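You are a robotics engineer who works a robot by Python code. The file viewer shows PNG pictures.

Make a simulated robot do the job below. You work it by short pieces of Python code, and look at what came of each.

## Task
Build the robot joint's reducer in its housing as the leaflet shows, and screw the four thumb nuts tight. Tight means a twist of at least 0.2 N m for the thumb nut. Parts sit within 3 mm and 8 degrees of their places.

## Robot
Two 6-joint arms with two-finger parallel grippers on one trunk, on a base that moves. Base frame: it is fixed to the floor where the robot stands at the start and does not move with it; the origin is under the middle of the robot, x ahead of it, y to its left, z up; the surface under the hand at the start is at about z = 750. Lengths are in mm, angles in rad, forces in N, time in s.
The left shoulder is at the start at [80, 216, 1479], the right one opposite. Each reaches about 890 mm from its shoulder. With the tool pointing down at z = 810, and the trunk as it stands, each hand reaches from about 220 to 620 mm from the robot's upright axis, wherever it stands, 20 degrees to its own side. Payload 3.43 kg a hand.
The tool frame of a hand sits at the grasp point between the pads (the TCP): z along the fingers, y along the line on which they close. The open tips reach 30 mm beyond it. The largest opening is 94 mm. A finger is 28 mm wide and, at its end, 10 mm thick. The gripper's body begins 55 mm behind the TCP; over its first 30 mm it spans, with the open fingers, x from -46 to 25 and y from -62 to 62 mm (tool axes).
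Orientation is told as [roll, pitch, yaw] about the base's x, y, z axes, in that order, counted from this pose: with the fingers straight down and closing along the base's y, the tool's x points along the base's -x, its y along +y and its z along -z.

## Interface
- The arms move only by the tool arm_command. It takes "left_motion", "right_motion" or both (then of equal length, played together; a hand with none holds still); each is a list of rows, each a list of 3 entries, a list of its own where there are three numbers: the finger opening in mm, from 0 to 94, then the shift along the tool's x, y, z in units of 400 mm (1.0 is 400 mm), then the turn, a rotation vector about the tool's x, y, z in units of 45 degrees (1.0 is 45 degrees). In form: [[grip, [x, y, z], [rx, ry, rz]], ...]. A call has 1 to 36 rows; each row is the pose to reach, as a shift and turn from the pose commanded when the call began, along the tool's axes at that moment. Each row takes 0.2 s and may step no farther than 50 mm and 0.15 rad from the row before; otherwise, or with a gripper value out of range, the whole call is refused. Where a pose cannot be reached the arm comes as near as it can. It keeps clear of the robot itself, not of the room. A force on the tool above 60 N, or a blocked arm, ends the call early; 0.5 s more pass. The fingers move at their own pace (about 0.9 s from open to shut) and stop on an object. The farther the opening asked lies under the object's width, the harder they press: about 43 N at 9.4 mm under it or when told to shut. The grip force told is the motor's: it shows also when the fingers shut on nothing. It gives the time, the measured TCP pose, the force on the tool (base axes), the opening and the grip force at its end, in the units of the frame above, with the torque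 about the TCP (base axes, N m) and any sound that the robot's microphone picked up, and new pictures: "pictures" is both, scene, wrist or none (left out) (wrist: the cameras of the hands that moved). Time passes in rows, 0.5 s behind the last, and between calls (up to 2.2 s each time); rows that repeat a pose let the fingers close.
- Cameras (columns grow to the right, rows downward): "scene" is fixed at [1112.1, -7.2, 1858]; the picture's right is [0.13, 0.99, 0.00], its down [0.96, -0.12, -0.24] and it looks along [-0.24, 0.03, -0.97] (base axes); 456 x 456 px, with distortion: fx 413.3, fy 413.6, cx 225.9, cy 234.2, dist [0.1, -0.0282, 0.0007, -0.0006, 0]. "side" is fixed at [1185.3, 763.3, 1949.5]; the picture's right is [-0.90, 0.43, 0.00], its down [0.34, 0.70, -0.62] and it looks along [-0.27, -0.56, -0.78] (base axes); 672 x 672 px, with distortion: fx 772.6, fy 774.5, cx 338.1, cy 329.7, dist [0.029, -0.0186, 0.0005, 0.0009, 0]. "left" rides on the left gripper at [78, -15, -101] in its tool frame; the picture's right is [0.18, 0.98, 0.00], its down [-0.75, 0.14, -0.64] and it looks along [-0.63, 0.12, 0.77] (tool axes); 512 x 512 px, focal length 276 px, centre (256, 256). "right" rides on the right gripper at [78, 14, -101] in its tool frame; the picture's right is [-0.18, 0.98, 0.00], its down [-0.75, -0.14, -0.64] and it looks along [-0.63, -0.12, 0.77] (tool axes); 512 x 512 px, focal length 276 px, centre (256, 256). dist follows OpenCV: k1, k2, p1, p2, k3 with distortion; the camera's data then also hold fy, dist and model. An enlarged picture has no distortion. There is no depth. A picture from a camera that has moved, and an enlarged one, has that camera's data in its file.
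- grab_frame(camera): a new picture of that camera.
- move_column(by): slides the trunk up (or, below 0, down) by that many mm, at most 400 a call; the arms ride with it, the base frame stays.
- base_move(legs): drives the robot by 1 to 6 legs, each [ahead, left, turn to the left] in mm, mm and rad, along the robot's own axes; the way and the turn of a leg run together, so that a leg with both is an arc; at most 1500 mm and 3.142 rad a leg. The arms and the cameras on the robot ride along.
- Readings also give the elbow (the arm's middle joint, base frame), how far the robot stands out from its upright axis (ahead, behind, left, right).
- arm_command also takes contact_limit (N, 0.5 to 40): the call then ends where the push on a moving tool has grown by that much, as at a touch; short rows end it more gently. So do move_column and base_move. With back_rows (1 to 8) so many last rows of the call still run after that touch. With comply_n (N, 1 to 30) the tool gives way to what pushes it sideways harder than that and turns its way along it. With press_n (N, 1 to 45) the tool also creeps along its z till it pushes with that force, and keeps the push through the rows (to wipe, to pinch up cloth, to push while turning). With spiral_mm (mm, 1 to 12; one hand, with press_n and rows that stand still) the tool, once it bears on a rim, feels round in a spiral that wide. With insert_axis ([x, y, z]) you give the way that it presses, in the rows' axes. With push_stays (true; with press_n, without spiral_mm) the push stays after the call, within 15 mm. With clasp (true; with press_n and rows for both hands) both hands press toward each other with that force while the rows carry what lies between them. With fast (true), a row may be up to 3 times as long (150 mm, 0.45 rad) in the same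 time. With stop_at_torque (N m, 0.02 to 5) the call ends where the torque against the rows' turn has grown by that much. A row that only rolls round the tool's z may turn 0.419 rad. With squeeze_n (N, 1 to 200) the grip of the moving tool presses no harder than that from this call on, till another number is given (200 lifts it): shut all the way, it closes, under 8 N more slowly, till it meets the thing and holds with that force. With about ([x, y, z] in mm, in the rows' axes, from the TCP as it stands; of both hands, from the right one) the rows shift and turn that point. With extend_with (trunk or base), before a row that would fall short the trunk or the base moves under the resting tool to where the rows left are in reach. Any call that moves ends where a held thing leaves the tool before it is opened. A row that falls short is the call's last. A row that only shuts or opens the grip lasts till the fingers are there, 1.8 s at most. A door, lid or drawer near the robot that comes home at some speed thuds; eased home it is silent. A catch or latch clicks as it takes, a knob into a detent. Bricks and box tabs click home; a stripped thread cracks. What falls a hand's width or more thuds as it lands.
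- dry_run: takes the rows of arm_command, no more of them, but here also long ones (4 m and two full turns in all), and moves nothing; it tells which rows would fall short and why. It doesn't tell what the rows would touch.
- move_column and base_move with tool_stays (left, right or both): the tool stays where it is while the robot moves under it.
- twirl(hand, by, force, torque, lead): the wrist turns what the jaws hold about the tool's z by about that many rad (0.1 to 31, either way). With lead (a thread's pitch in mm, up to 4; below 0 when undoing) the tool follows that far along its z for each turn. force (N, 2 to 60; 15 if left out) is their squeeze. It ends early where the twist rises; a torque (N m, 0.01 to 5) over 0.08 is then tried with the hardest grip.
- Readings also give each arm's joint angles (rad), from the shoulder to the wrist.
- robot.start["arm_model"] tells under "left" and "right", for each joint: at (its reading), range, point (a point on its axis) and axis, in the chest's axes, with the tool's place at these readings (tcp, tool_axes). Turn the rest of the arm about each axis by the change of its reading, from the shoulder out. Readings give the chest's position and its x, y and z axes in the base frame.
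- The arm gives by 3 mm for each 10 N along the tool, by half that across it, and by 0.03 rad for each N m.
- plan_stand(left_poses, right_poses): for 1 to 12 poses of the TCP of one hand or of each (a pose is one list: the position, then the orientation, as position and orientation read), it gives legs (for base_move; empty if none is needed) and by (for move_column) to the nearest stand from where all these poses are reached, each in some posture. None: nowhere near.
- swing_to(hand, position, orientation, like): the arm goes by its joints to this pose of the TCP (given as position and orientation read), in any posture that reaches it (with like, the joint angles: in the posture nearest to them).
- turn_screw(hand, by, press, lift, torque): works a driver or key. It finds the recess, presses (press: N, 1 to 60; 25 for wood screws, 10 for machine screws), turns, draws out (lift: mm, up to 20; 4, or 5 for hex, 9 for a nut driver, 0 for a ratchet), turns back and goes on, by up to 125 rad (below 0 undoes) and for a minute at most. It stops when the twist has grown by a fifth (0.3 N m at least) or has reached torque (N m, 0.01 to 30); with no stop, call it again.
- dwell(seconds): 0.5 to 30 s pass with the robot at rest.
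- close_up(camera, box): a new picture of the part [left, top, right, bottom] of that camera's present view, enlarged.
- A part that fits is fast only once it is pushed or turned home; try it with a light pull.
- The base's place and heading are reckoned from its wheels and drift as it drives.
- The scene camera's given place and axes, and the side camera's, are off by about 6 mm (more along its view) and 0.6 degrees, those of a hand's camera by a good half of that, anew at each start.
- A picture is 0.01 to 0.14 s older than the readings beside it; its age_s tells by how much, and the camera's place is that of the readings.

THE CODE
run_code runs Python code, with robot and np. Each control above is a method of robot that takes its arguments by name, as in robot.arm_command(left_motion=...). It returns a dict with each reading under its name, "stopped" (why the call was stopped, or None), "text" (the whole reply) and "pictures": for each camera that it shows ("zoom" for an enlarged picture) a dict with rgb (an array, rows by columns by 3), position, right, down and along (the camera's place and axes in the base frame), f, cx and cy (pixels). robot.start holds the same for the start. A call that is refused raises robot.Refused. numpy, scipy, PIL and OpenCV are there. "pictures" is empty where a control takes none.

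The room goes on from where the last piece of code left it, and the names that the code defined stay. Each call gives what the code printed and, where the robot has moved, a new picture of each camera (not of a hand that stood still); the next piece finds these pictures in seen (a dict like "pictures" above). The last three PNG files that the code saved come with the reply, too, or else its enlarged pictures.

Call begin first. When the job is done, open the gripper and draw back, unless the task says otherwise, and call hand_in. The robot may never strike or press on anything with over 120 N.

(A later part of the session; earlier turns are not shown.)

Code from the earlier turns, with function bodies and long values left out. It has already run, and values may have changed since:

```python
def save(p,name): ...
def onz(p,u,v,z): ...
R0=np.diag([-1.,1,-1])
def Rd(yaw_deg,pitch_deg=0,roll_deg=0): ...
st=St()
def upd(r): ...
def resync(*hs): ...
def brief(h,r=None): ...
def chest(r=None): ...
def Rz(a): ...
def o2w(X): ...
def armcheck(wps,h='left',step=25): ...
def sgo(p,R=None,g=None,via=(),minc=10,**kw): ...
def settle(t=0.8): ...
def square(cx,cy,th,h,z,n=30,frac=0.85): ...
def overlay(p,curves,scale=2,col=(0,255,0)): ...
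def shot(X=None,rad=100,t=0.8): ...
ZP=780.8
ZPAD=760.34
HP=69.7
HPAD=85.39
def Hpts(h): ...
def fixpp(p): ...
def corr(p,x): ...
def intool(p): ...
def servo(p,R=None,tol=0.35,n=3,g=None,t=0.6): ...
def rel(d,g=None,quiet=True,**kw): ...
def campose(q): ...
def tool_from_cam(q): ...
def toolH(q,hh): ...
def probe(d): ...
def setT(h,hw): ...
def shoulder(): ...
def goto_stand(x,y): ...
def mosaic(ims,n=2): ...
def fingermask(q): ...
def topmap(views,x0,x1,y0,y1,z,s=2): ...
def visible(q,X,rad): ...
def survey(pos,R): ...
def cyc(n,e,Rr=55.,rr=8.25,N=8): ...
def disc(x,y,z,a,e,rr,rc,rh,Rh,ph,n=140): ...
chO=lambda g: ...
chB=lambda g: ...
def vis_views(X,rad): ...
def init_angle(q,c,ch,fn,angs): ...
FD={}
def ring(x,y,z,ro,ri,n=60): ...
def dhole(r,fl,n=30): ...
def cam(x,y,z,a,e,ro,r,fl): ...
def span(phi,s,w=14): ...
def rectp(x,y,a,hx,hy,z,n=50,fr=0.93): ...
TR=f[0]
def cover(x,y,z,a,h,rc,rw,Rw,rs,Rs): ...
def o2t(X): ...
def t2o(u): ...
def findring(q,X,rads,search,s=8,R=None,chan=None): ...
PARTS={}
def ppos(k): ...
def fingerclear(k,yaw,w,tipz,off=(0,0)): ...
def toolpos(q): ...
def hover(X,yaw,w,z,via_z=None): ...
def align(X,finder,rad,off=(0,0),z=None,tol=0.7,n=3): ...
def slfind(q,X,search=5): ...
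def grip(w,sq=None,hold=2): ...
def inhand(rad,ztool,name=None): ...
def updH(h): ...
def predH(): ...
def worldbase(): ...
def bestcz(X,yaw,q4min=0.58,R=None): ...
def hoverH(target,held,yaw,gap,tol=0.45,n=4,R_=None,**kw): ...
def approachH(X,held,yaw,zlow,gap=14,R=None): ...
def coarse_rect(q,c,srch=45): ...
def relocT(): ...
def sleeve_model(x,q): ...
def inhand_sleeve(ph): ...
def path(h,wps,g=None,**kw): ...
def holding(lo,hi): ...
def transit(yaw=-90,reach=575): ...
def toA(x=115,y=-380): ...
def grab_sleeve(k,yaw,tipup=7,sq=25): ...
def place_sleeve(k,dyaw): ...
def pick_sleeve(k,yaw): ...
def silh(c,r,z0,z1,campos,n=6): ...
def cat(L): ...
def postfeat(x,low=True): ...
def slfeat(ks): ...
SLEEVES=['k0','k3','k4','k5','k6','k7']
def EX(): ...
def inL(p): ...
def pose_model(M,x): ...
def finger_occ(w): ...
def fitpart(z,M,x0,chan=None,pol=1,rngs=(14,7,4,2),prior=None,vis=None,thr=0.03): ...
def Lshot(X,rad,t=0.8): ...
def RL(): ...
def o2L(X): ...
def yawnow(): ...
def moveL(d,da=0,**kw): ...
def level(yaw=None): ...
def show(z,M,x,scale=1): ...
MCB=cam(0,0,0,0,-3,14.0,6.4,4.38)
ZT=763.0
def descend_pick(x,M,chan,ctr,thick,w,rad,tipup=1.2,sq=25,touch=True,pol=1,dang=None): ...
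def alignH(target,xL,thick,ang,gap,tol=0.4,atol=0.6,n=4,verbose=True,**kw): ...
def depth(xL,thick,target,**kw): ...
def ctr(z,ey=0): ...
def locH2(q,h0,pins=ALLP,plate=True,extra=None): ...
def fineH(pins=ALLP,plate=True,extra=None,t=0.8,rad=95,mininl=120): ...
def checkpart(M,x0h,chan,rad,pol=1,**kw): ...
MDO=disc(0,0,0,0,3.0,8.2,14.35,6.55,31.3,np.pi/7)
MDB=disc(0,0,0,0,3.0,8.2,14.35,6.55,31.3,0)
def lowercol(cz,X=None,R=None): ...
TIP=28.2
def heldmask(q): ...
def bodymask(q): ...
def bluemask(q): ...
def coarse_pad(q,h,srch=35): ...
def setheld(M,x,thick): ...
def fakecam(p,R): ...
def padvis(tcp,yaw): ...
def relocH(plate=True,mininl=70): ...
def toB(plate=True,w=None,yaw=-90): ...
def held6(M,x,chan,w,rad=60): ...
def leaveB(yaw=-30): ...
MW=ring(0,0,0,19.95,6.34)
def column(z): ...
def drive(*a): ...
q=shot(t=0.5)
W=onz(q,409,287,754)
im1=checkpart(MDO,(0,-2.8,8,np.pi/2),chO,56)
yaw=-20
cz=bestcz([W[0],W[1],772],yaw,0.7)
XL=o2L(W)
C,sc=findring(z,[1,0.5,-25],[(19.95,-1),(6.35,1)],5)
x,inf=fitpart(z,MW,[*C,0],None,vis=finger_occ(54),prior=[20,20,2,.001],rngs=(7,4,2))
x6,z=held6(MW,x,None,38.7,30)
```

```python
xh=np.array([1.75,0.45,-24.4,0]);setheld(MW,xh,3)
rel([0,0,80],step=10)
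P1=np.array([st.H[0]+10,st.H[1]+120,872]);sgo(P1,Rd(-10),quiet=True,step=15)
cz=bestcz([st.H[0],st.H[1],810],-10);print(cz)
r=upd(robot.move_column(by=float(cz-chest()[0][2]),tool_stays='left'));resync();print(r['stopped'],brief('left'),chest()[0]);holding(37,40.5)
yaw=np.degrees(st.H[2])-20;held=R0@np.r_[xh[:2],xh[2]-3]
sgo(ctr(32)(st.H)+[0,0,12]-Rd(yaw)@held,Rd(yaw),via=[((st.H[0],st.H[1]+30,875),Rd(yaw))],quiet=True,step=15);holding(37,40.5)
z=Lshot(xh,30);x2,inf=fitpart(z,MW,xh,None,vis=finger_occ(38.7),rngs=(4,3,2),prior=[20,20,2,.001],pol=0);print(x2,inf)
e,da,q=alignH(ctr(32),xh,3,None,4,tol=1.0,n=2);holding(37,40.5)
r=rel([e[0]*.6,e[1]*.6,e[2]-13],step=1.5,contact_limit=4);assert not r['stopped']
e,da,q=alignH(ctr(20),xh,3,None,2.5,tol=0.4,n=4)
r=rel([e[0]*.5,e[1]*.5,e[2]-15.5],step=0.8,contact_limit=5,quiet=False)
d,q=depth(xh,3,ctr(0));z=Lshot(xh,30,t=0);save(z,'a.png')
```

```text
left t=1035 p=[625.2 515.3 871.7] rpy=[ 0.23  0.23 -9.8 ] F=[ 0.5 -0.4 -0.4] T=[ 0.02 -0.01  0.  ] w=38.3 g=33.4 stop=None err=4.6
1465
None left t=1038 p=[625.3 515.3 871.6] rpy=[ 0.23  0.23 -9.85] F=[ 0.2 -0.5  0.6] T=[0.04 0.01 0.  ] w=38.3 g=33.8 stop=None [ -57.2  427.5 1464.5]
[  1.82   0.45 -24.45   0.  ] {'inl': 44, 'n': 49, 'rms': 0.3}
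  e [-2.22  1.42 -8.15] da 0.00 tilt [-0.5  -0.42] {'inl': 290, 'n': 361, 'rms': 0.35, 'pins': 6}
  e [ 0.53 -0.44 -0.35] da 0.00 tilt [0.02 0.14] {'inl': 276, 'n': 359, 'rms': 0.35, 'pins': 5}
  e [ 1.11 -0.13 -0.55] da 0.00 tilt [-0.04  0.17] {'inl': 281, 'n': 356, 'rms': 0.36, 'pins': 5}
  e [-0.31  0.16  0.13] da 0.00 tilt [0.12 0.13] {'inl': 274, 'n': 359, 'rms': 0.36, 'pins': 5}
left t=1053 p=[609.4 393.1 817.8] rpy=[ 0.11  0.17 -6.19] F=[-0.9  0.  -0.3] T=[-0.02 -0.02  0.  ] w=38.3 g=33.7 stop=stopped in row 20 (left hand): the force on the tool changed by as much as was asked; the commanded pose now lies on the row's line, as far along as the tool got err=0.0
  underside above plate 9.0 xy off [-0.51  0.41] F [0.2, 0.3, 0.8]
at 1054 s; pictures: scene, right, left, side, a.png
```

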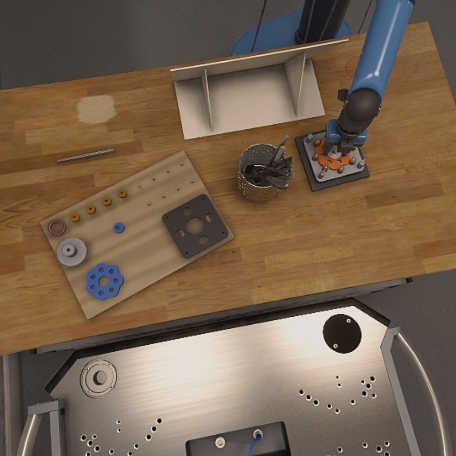

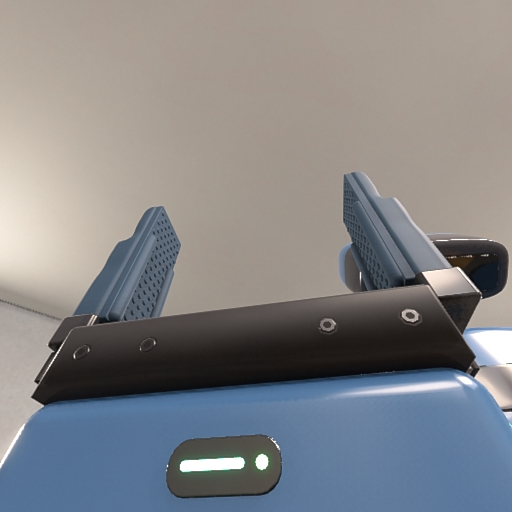

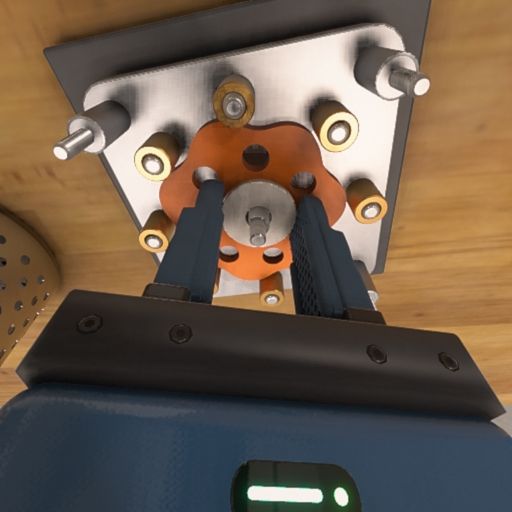

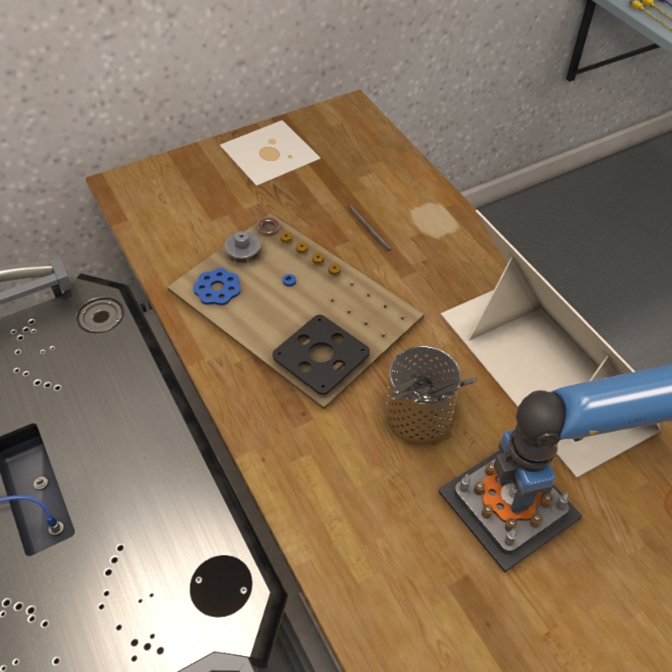

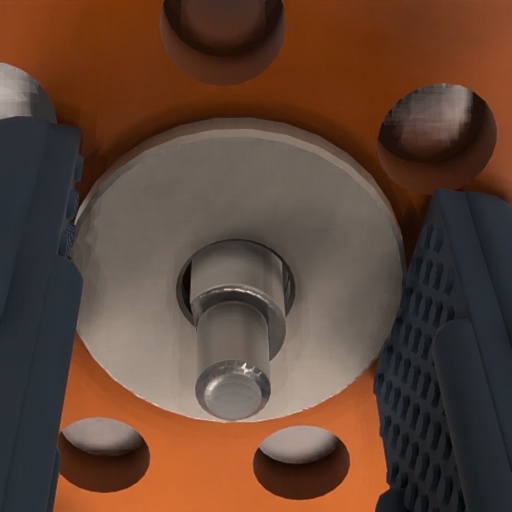

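```python
rel([0,0,0.8],hold=1);grip(46,hold=5);st.heldP=None;rel([0,0,60],step=8)
im1=checkpart(MW,(0,0,11,0),None,26,pol=0)
toA(115,-360)
X=ppos('camB');yaw=np.degrees(st.TR[2])-90;print(fingerclear('camB',yaw,40,ZT))
lowercol(min(1400,bestcz([X[0],X[1],785],yaw,0.9)),X,Rd(yaw))
hover(X,yaw,40,ZT+8+TIP+18,880);settle()
XL=o2L(X);z=Lshot(XL,24,t=0)
C,sc=findring(z,XL,[(14,-1)],8,chan=chB);print(C,sc)
x,inf=fitpart(z,MCB,[C[0]+3,C[1],C[2],0],chB,vis=finger_occ(40));print(x,np.degrees(x[3]),inf)
assert inf['inl']>80
x,z=descend_pick(x,MCB,chB,(-3,0),8,40,24,tipup=1.0,sq=40,touch=False);save(np.hstack([im1,show(z,MCB,x,1)]),'a.png')
```

```text
in housing: xy [-7.6   1.97] top 32.08 angle -16.3 tilt [] {'inl': 17, 'n': 27, 'rms': 0.36}
  in housing: xy [-9.22  2.38] top 36.37 angle -18.6 tilt [3.4 4.3] {'inl': 19, 'n': 27, 'rms': 0.22}
base [ 125.2 -355.5] -38.9 None t 1071.7
tray (array([ 806.69, -131.37,    0.5 ]), 63, 70, 0.12093795673585962) moved [-3.9 19.7]
world base [ 108.17 -354.81  -44.79]
(np.float64(33.1), 'n2')
[  2.72  -2.61 -47.39] 0.8059884309768677
[  5.25  -2.63 -46.52  -0.  ] -0.15067070933870566 {'inl': 103, 'n': 105, 'rms': 0.23}
 low [  5.53  -1.37 -20.9   -0.  ] {'inl': 103, 'n': 105, 'rms': 0.24}
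 low [  3.68   0.72 -21.3   -0.  ] {'inl': 103, 'n': 105, 'rms': 0.23}
  left t=1085 p=[ 797.7 -183.5  794. ] rpy=[ -0.29   0.11 -61.54] F=[-0.3  0.1 -0.2] T=[-0.03  0.01 -0.02] w=26.8 g=42.7 stop=None
 in hand [  3.66   0.41 -20.9   -0.  ] -0.23 {'inl': 74, 'n': 79, 'rms': 0.23} w 26.8
 with tilt [  3.84   0.45 -21.18] [-0.16  0.19 -0.32] {'inl': 75, 'n': 78, 'rms': 0.21}
at 1087 s; pictures: scene, right, left, side, a.png
```

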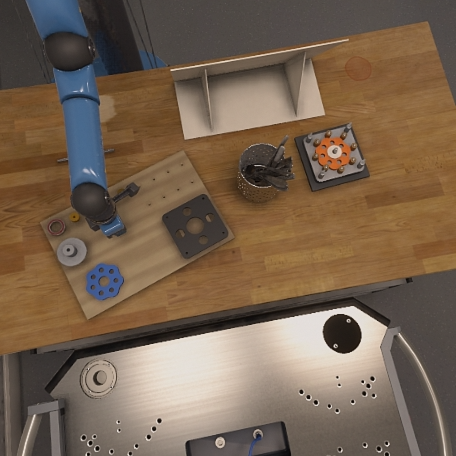

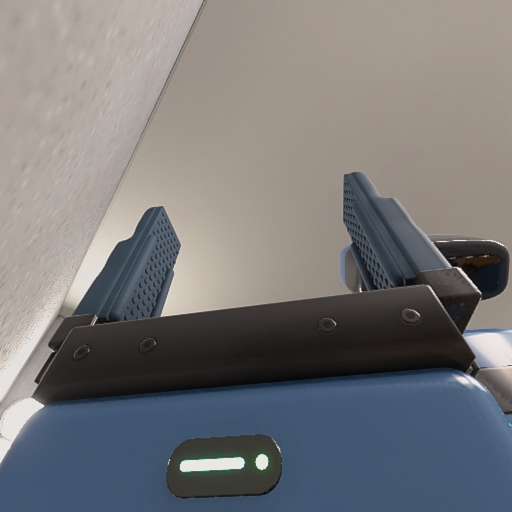

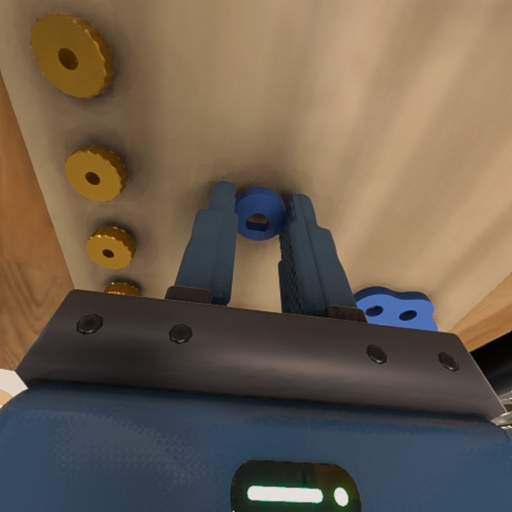

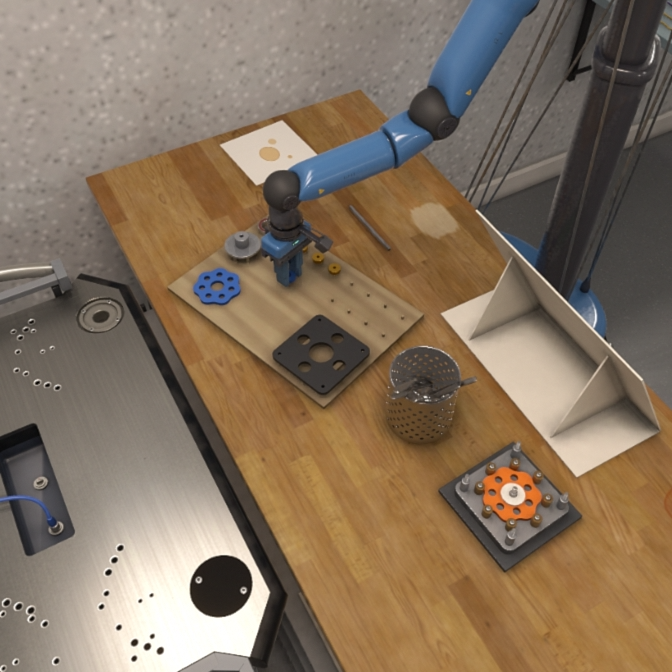

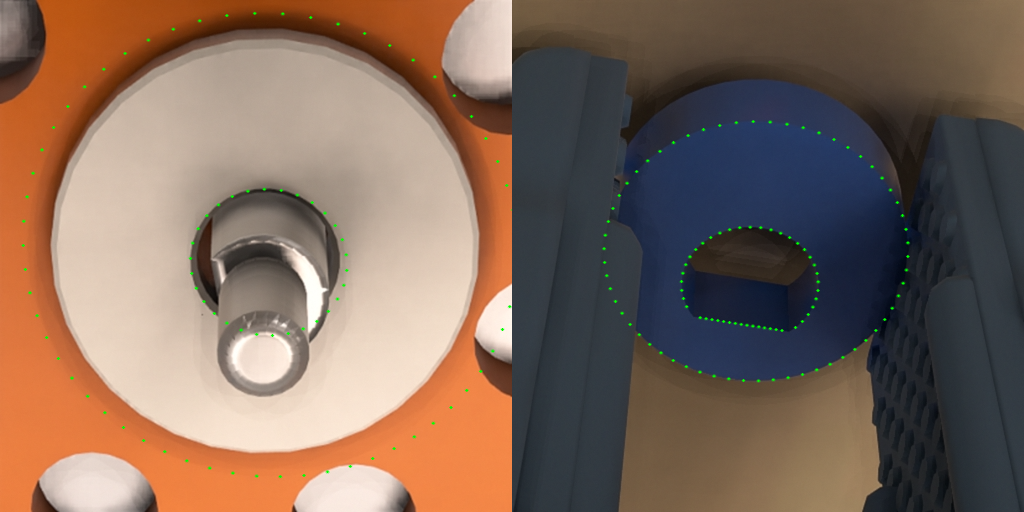

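```python
xh=x.copy();xh[:3]=[3.75,0.43,-21.0];setheld(MCB,xh,8);PARTS['camB']['gone']=True
rel([0,0,35],step=8);toB(w=(25.5,28.5))
yaw=np.degrees(st.H[2]-xh[3])-90;held=R0@np.r_[xh[:2],xh[2]-8]
approachH(ctr(32)(st.H),held,yaw,812,gap=10);holding(25.5,28.5)
z=Lshot(xh,24);x2,inf=fitpart(z,MCB,xh,chB,vis=finger_occ(26.6),rngs=(4,3,2),prior=[5,5,.5,.1]);print(x2,inf)
assert np.abs(x2-xh)[:3].max()<0.7
e,da,q=alignH(ctr(32,-0.1),xh,8,-np.pi/2,4,tol=0.7,n=3)
r=rel([e[0]*.6,e[1]*.6,e[2]-13],step=1.5,contact_limit=6);assert not r['stopped']
e,da,q=alignH(ctr(20),xh,8,-np.pi/2,3,tol=0.65,n=2)
r=rel([e[0]*.5,e[1]*.5,e[2]-14],step=1.0,contact_limit=8,quiet=False)
d,q=depth(xh,8,ctr(0));z=Lshot(xh,26,t=0);save(z,'a.png')
```

```text
base [-46.6 301. ] -38.1 None t 1097.2
H [602.34 399.46   0.25   1.43] 14.05 {'inl': 275, 'n': 317, 'rms': 0.3, 'pins': 0} moved [ -6.  -13.7]
base [-70.3 427.5] -38.56 None t 1099.9
H [604.33 399.94   0.25  -1.12] 14.16 {'inl': 210, 'n': 216, 'rms': 0.25, 'pins': 0} moved [2.  0.5]
world base [ -0.15 459.89 -44.76]
[  3.67   0.41 -20.92  -0.  ] {'inl': 56, 'n': 67, 'rms': 0.21}
  e [-2.42 -1.95 -4.71] da -0.08 tilt [-0.14  0.09] {'inl': 280, 'n': 374, 'rms': 0.4, 'pins': 6}
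  e [ 1.23 -0.34 -0.13] da -0.01 tilt [-0.03  0.05] {'inl': 293, 'n': 379, 'rms': 0.4, 'pins': 6}
  e [ 0.84 -0.14  0.07] da 0.01 tilt [-0.01  0.04] {'inl': 280, 'n': 355, 'rms': 0.37, 'pins': 4}
  e [ 0.73  0.61 -0.04] da 0.02 tilt [-0.15  0.02] {'inl': 254, 'n': 340, 'rms': 0.33, 'pins': 3}
  e [-0.31  0.65  0.36] da 0.01 tilt [-0.08 -0.02] {'inl': 254, 'n': 334, 'rms': 0.35, 'pins': 3}
left t=1118 p=[601.4 400.5 822.6] rpy=[ -0.06   0.   -75.63] F=[0.6 0.2 0.1] T=[-0.02  0.    0.03] w=26.8 g=42.7 stop=stopped in row 14 (left hand): the force on the tool changed by as much as was asked; the commanded pose now lies on the row's line, as far along as the tool got err=0.0
  underside above plate 12.0 xy off [-0.33  0.18] F [2.3, -0.1, 0.7]
at 1119 s; pictures: scene, right, left, side, a.png
```

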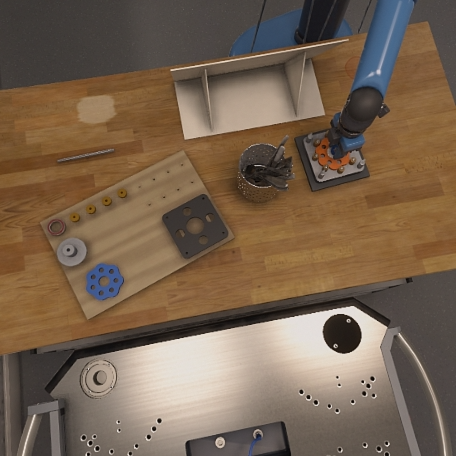

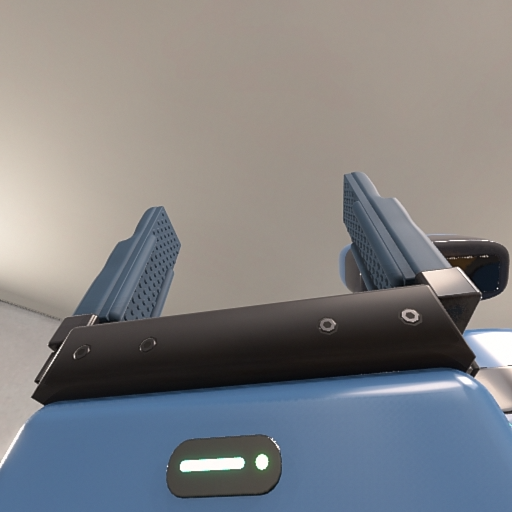

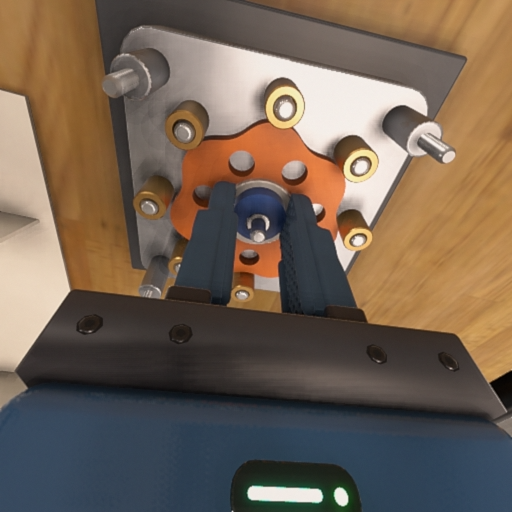

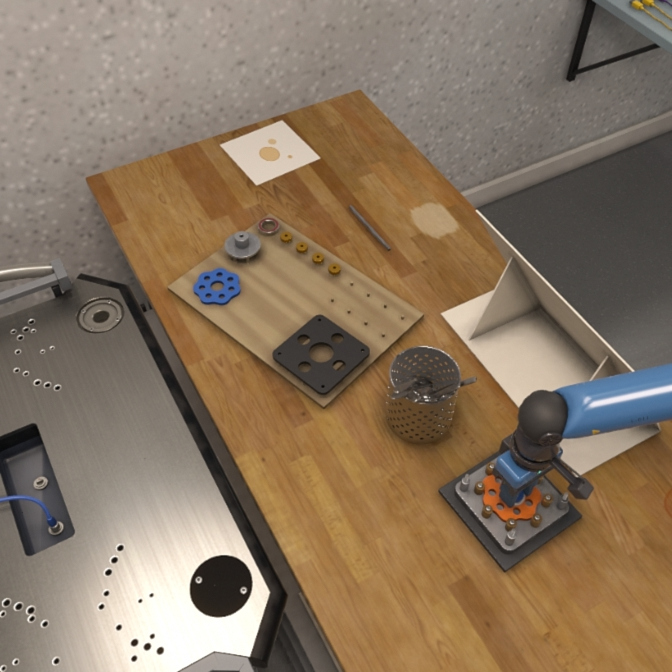

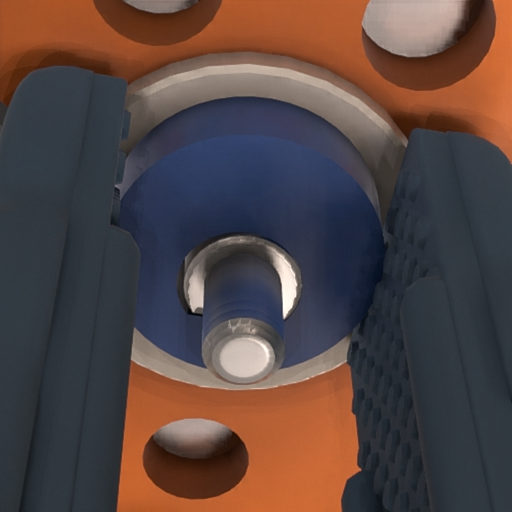

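```python
grip(36,hold=5);st.heldP=None;rel([0,0,60],step=8)
im1=checkpart(MCB,(0,0,19,-np.pi/2),chB,22)
grip(94,hold=4);toA(135,-400)
for k_ in (-3,-2,-1,0,1):
    a=st.TR[2]+(FD['dB'][3]-TR[2])+k_*2*np.pi/7;X=ppos('dB')+22*np.array([np.cos(a),np.sin(a),0])
    try: cz=bestcz([X[0],X[1],785],np.degrees(a),0.55)
    except Exception as e: cz=None
    print(k_,np.degrees(a).round(1),fingerclear('dB',np.degrees(a),94,ZT+2,off=22*np.array([np.cos(a),np.sin(a)])),cz)
save(im1,'a.png')
```

```text
in housing: xy [-0.29  0.07] top 19.89 angle -88.4 tilt [] {'inl': 77, 'n': 93, 'rms': 0.34}
  in housing: xy [-0.31  0.19] top 20.16 angle -88.5 tilt [0.2 0.5] {'inl': 79, 'n': 95, 'rms': 0.31}
base [ 144.2 -396.1] -38.39 None t 1137.3
tray (array([ 794.67, -118.18,    0.51]), 68, 78, 0.17032701193947442) moved [-11.   25.3]
world base [ 131.47 -405.23  -44.83]
-3 -112.5 (np.float64(32.4), 'hub') 1313
-2 -61.0 (np.float64(9.8), 'hub') 1273
-1 -9.6 (np.float64(40.0), 'hub') 1249
0 41.8 (np.float64(88.4), 'hub') 1257
1 93.3 (np.float64(50.7), 'hub') None
at 1138 s; pictures: scene, right, left, side, a.png
```

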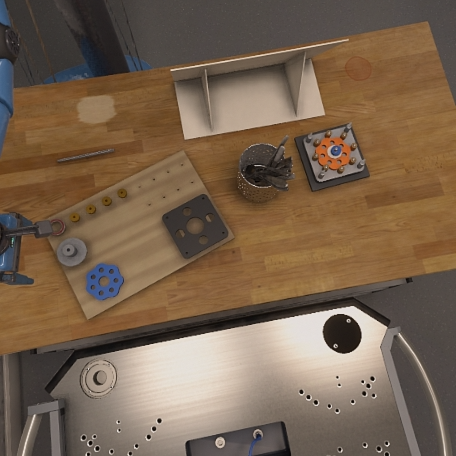

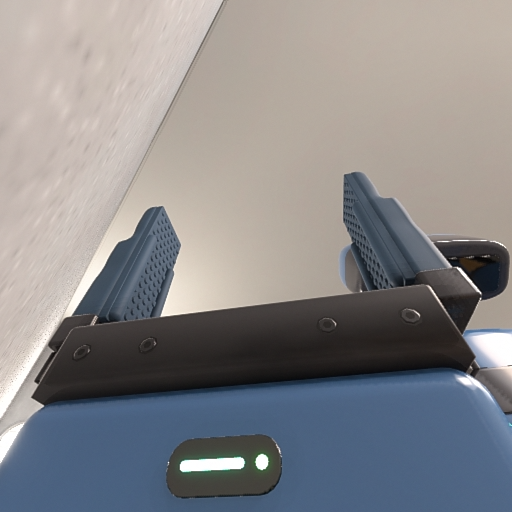

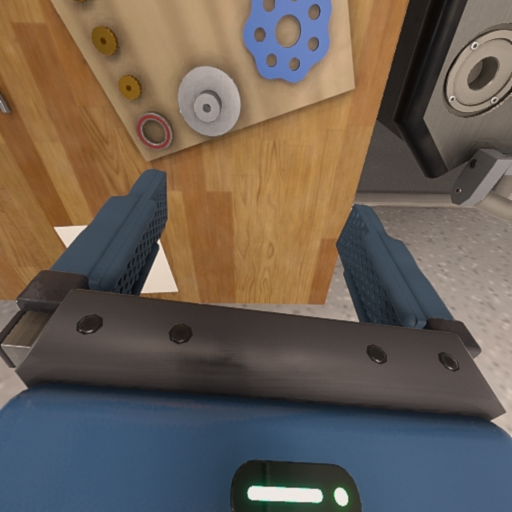

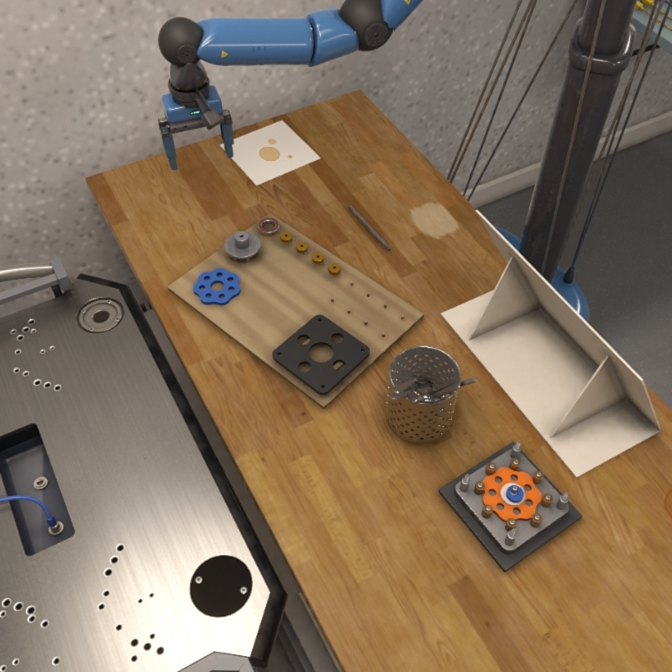

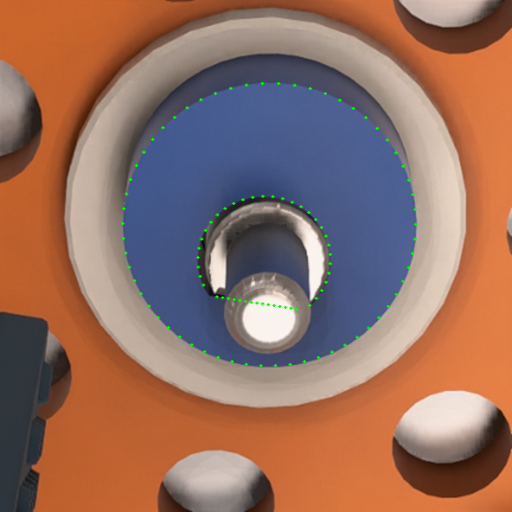

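```python
MDB=(MDB[0]*0.995,MDB[1]);MDO=(MDO[0]*0.995,MDO[1])
a=st.TR[2]+(FD['dB'][3]-TR[2])-3*2*np.pi/7;yaw=np.degrees(a);C0=ppos('dB');X=C0+22*np.array([np.cos(a),np.sin(a),0])
lowercol(1300,X,Rd(yaw))
hover(X,yaw,94,ZT+8+TIP+22,872);settle()
XL=o2L(C0);z=Lshot(XL,60,t=0)
C,sc=findring(z,XL,[(14.3,1)],10,chan=chB);print(C,sc)
x,inf=fitpart(z,MDB,[*C,0],chB,vis=finger_occ(94));print(x,np.degrees(x[3]),inf);save(show(z,MDB,x),'a.png')
assert inf['inl']>200 and abs(x[3])<0.03
x,z=descend_pick(x,MDB,chB,(23.5,0),8,94,62,tipup=2.6,sq=42,touch=False)
settle(1);x6,z=held6(MDB,x,chB,85,62);save(show(z,MDB,x6,1),'b.png')
```

```text
[-19.98   2.26 -48.85] 0.8576977849006653
[-20.24   2.22 -48.18  -0.01] -0.3470038265732767 {'inl': 278, 'n': 278, 'rms': 0.19}
 low [-21.26  -0.36 -23.18  -0.01] {'inl': 278, 'n': 278, 'rms': 0.21}
 low [-22.53  -0.01 -22.85  -0.01] {'inl': 278, 'n': 278, 'rms': 0.2}
  left t=1152 p=[ 924.8 -222.9  795. ] rpy=[  -0.17    0.   -112.41] F=[0.7 0.2 0.1] T=[ 0.02 -0.02  0.01] w=83.6 g=43.0 stop=None
 in hand [-23.47   0.51 -22.64  -0.  ] -0.02 {'inl': 259, 'n': 262, 'rms': 0.2} w 83.6
 with tilt [-23.46   0.49 -22.61] [0.01 0.07 0.17] {'inl': 259, 'n': 262, 'rms': 0.19}
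  held [-23.47   0.49 -22.61] [-0.    0.02  0.19] {'inl': 268, 'n': 271, 'rms': 0.19}
at 1156 s; pictures: scene, right, left, side, a.png, b.png
```

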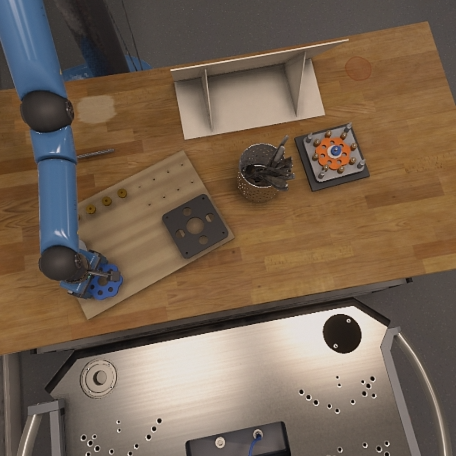

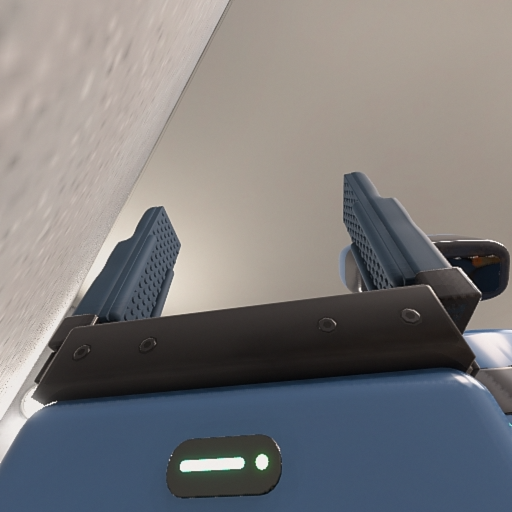

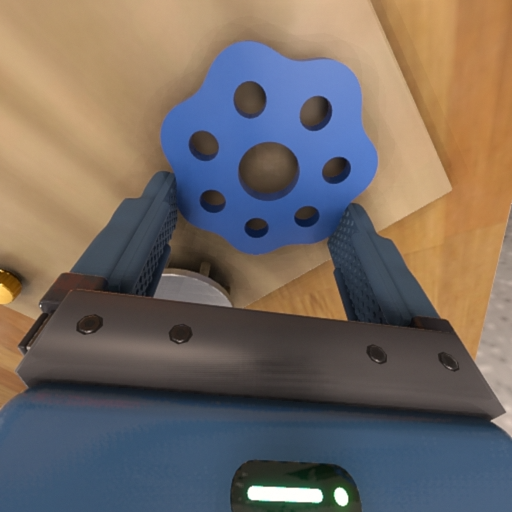

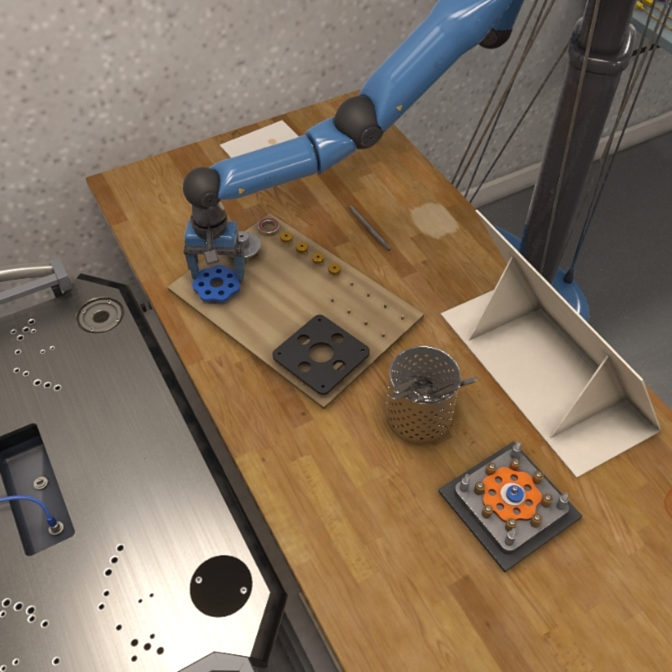

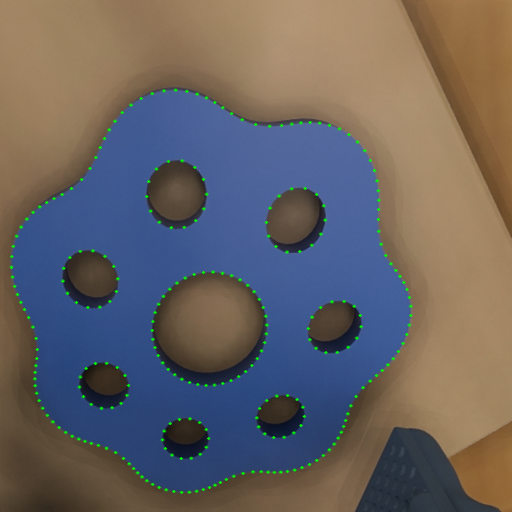

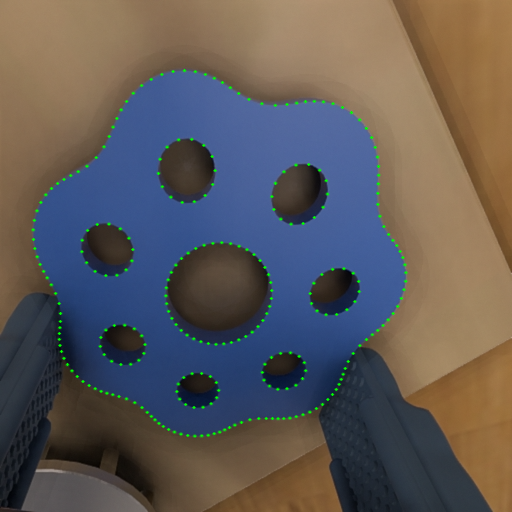

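```python
xh=x6[:4].copy();setheld(MDB,xh,8);PARTS['dB']['gone']=True
rel([0,0,60],step=8);toB(w=(82,86),yaw=-60)
yaw=np.degrees(st.H[2]-xh[3])-90;held=R0@np.r_[xh[:2],xh[2]-8]
approachH(ctr(22,3)(st.H),held,yaw,818,gap=30);holding(82,86);print(armcheck([(st.cmd['left'][0]-[0,0,40],None)]))
settle(0.5);x6,z=held6(MDB,xh,chB,85,62);xh=x6[:4].copy()
def tgB(h): return ctr(22,2.9)(h)+Rz(h[2])@[-0.15,0,0]
e,da,q=alignH(tgB,xh,8,-np.pi/2,14,tol=1.0,n=2,mininl=80)
e,da,q=alignH(tgB,xh,8,-np.pi/2,0.5,tol=0.35,atol=0.3,n=6,mininl=80)
h=q['h'];save(overlay(q,[square(h[0],h[1],h[2],HP,ZP+h[3])[0],square(h[0],h[1],h[2],HPAD,ZPAD+h[3])[0],postfeat(h)[0],slfeat(SLEEVES)(h)[0]],1.5),'a.png')
```

```text
base [-62.4 290.7] -38.62 None t 1169.2
H [591.78 411.2    0.26  -0.01] 14.62 {'inl': 95, 'n': 102, 'rms': 0.17, 'pins': 0} moved [  0.7 -13.2]
base [-75.9 431.9] -38.27 None t 1172.0
H [593.96 410.16   0.26   0.24] 14.78 {'inl': 186, 'n': 189, 'rms': 0.19, 'pins': 0} moved [ 2.2 -1. ]
world base [  4.92 460.81 -45.15]
(np.float64(3.0479678382254774e-13), array([137,  53,  44,  87,  93, 137, 127,  98]), 345, np.float64(0.715179747326049))
  held [-23.45   0.49 -22.65] [0.02 0.1  0.15] {'inl': 220, 'n': 252, 'rms': 0.21}
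  e [ -0.89   0.42 -15.59] da -0.20 tilt [0.02 0.01] {'inl': 155, 'n': 171, 'rms': 0.3, 'pins': 2}
  e [-1.89  0.12 -0.06] da -0.11 tilt [-0.06 -0.11] {'inl': 177, 'n': 201, 'rms': 0.31, 'pins': 3}
  e [ -1.91   0.1  -13.55] da -0.10 tilt [-0.06 -0.11] {'inl': 175, 'n': 199, 'rms': 0.32, 'pins': 3}
  e [ 2.96 -0.71 -0.56] da -0.02 tilt [-0.04 -0.08] {'inl': 231, 'n': 269, 'rms': 0.35, 'pins': 4}
  e [ 0.07 -0.51 -0.4 ] da -0.04 tilt [-0.02 -0.05] {'inl': 223, 'n': 267, 'rms': 0.35, 'pins': 3}
  e [-0.08 -0.45  0.11] da -0.05 tilt [-0.01 -0.05] {'inl': 221, 'n': 264, 'rms': 0.35, 'pins': 3}
  e [-1.26 -0.38 -0.3 ] da -0.03 tilt [-0.07 -0.05] {'inl': 224, 'n': 259, 'rms': 0.37, 'pins': 3}
  e [-0.43 -0.31  0.23] da -0.06 tilt [-0.08 -0.03] {'inl': 220, 'n': 261, 'rms': 0.37, 'pins': 3}
at 1189 s; pictures: scene, right, left, side, a.png
```

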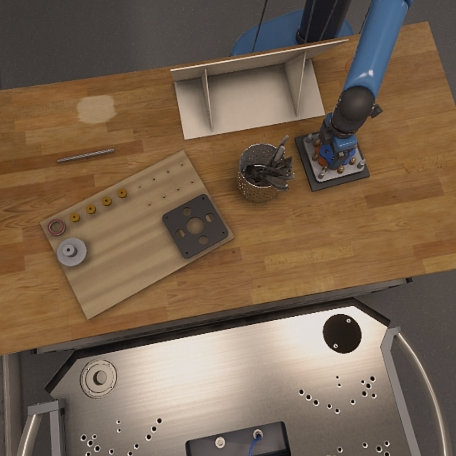

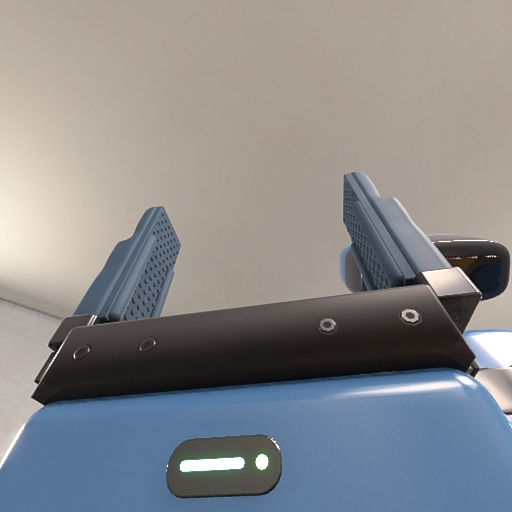

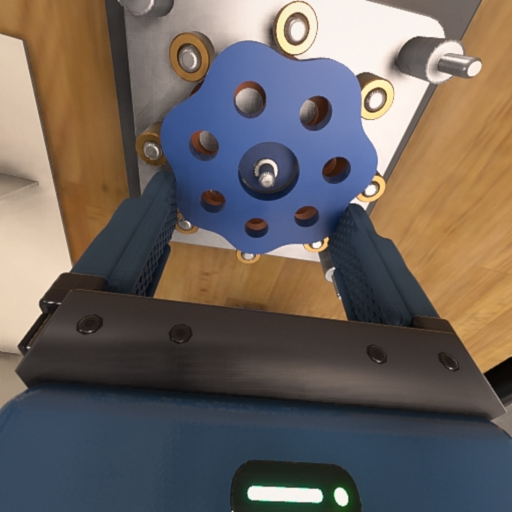

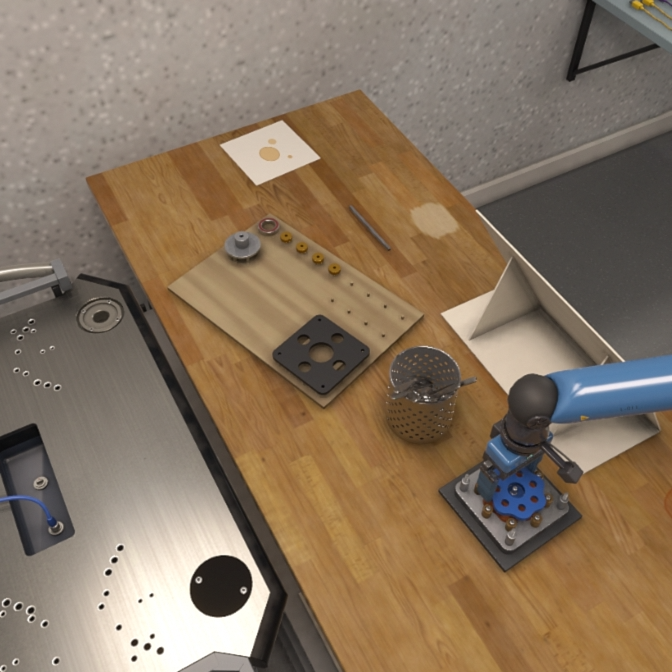

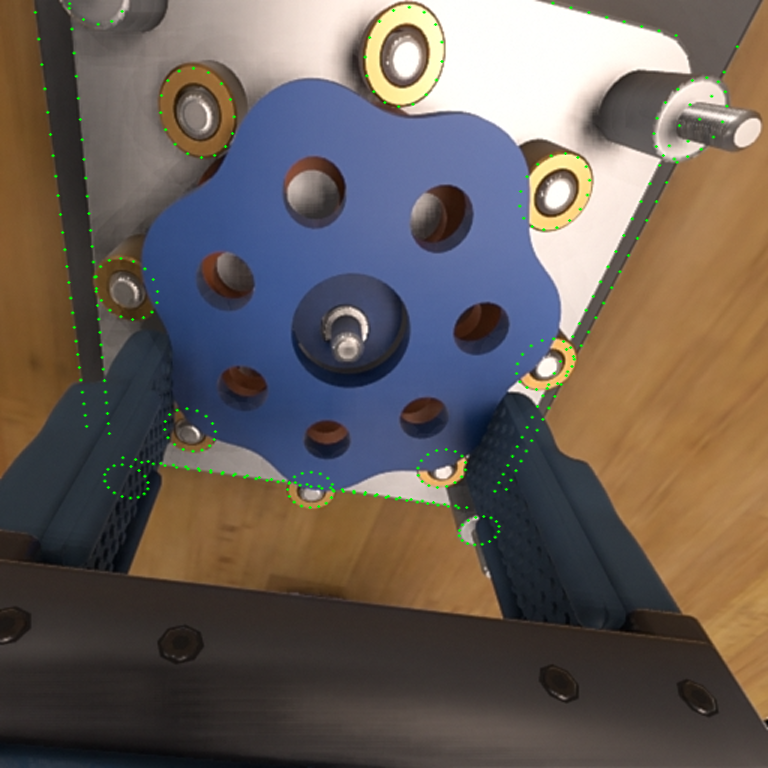

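```python
r=rel([e[0]*.5,e[1]*.5,e[2]-6.0],step=0.6,contact_limit=3.5,quiet=False);settle(1);print(brief('left'))
d,q=depth(xh,8,tgB,mininl=80,t=0);x6,z=held6(MDB,xh,chB,85,62);save(z,'a.png')
```

```text
left t=1192 p=[596.2 387.1 828.5] rpy=[  0.    -0.06 -75.4 ] F=[ 2.1  0.3 -0.7] T=[-0.05 -0.01 -0.02] w=83.6 g=42.5 stop=stopped in row 10 (left hand): the force on the tool changed by as much as was asked; the commanded pose now lies on the row's line, as far along as the tool got err=0.0
left t=1193 p=[596.2 387.1 828.9] rpy=[  0.    -0.06 -75.4 ] F=[-0.9  0.1 -1.4] T=[ 0.01  0.02 -0.02] w=83.6 g=43.3 stop=None
  underside above plate 17.8 xy off [-0.54 -0.24] F [-0.9, 0.1, -1.4]
  held [-23.42   0.47 -22.69] [0.02 0.05 0.17] {'inl': 218, 'n': 257, 'rms': 0.23}
at 1193 s; pictures: scene, left, side, a.png
```

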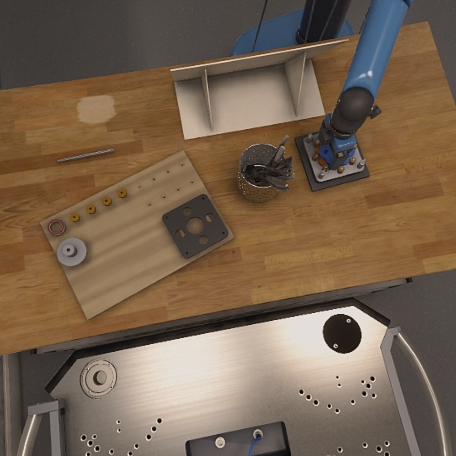

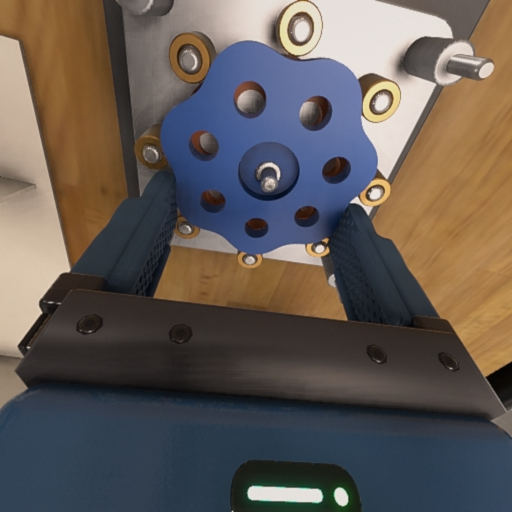

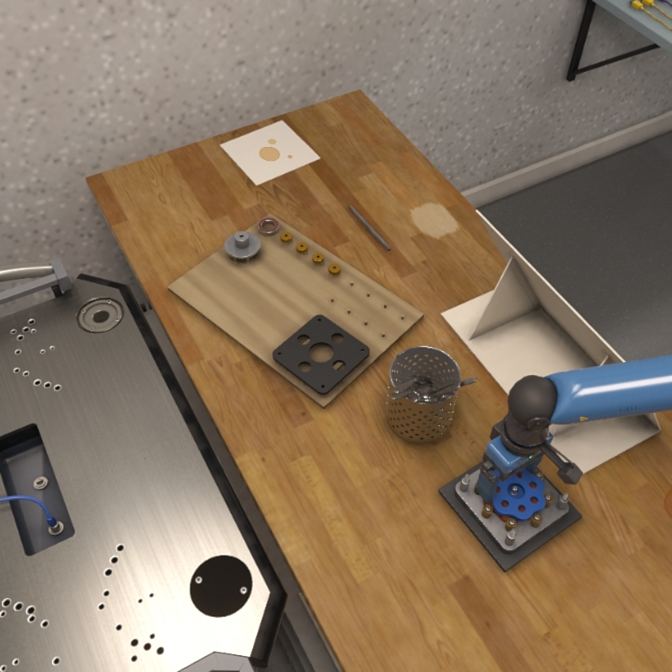

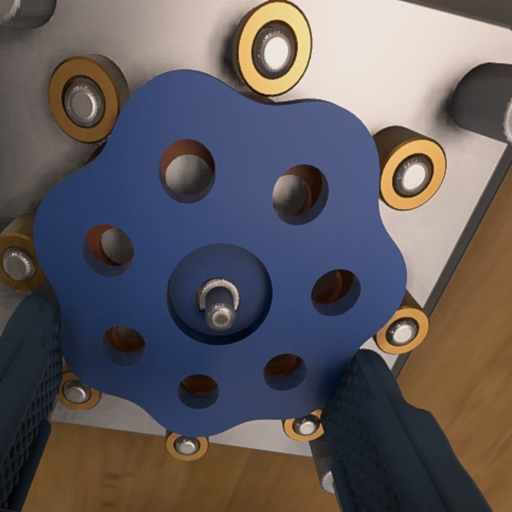

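```python
r=grip(90,hold=6);st.heldP=None
rel([0,0,50],step=6);moveL([-15,0,10])
im=checkpart(MDB,(0,2.8,19,-np.pi/2),chB,56);save(im,'a.png')
```

```text
in housing: xy [-0.41  3.67] top 20.39 angle -90.0 tilt [] {'inl': 226, 'n': 255, 'rms': 0.25}
  in housing: xy [-0.41  3.69] top 20.47 angle -90.0 tilt [0.1 0. ] {'inl': 226, 'n': 252, 'rms': 0.24}
at 1199 s; pictures: scene, left, side, a.png
```

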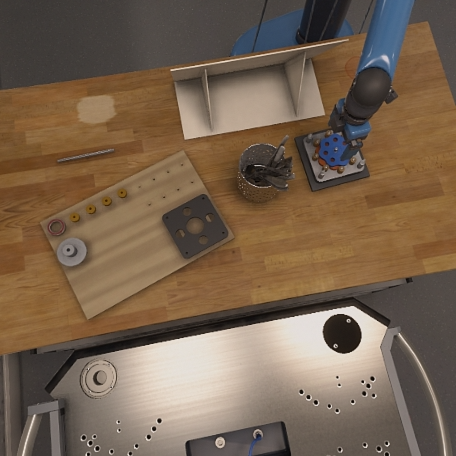

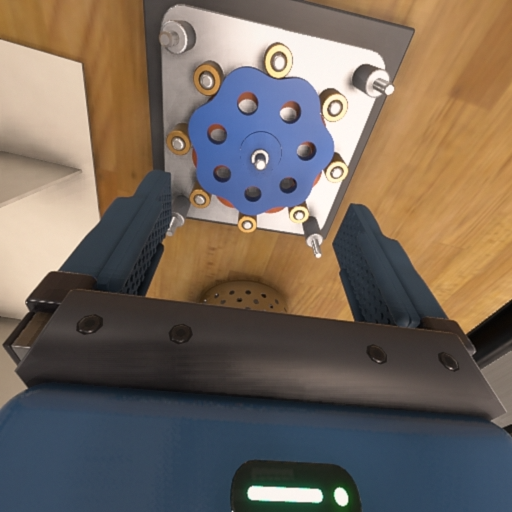

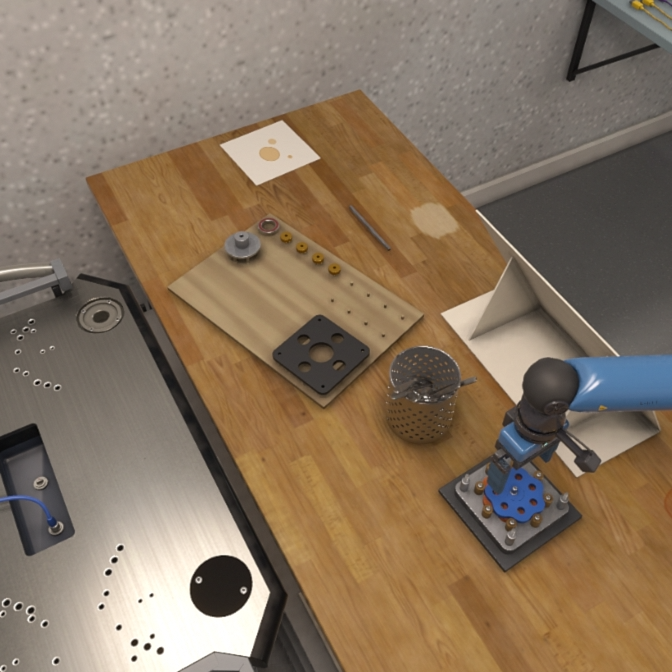

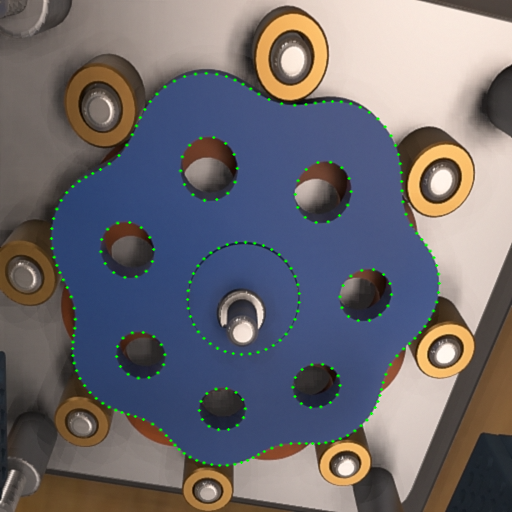

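```python
toA(120,-390)
Xh=ppos('hub');lowercol(1340,Xh+[-20,60,0],Rd(-60))
HV=[]
for az,dist,zz,pit in [(-62,75,850,-22),(-110,80,850,-22)]:
    a=np.radians(az);P=np.array([Xh[0]-dist*np.cos(a),Xh[1]-dist*np.sin(a),zz])
    sgo(P,Rd(az-10,pit),quiet=True,via=[((P[0],P[1],875),Rd(az-10,pit))])
    HV.append(shot(np.r_[Xh[:2],780],62))
save(np.hstack([q['rgb'][::-1,::-1] for q in HV]),'a.png')
```

```text
left t=1202 p=[ 693.8  554.8 1017.1] rpy=[  0.11  -0.06 -89.55] F=[ 1.   0.7 -0.2] T=[-0.01 -0.03  0.01] w=89.6 g=0.0 stop=None err=4.2
base [ 115.6 -364.1] -38.56 None t 1210.3
tray (array([ 799.41, -111.34,    0.51]), 70, 84, 0.17654408250558692) moved [-1.8 19.7]
world base [ 100.17 -372.3   -45.33]
Traceback (most recent call last):
  File "code97", line 7, in <module>
    sgo(P,Rd(az-10,pit),quiet=True,via=[((P[0],P[1],875),Rd(az-10,pit))])
    ~~~^^^^^^^^^^^^^^^^^^^^^^^^^^^^^^^^^^^^^^^^^^^^^^^^^^^^^^^^^^^^^^^^^^
  File "code29", line 18, in sgo
    raise RuntimeError(f'unsafe: ikerr {em:.1f} clear {m} elbow {el} q4 {q4:.2f}')
RuntimeError: unsafe: ikerr 9.8 clear [151 161 194 307 311 253 381 337] elbow 248 q4 0.22
at 1216 s; pictures: scene, right, left, side, 1550_zoom.png
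```

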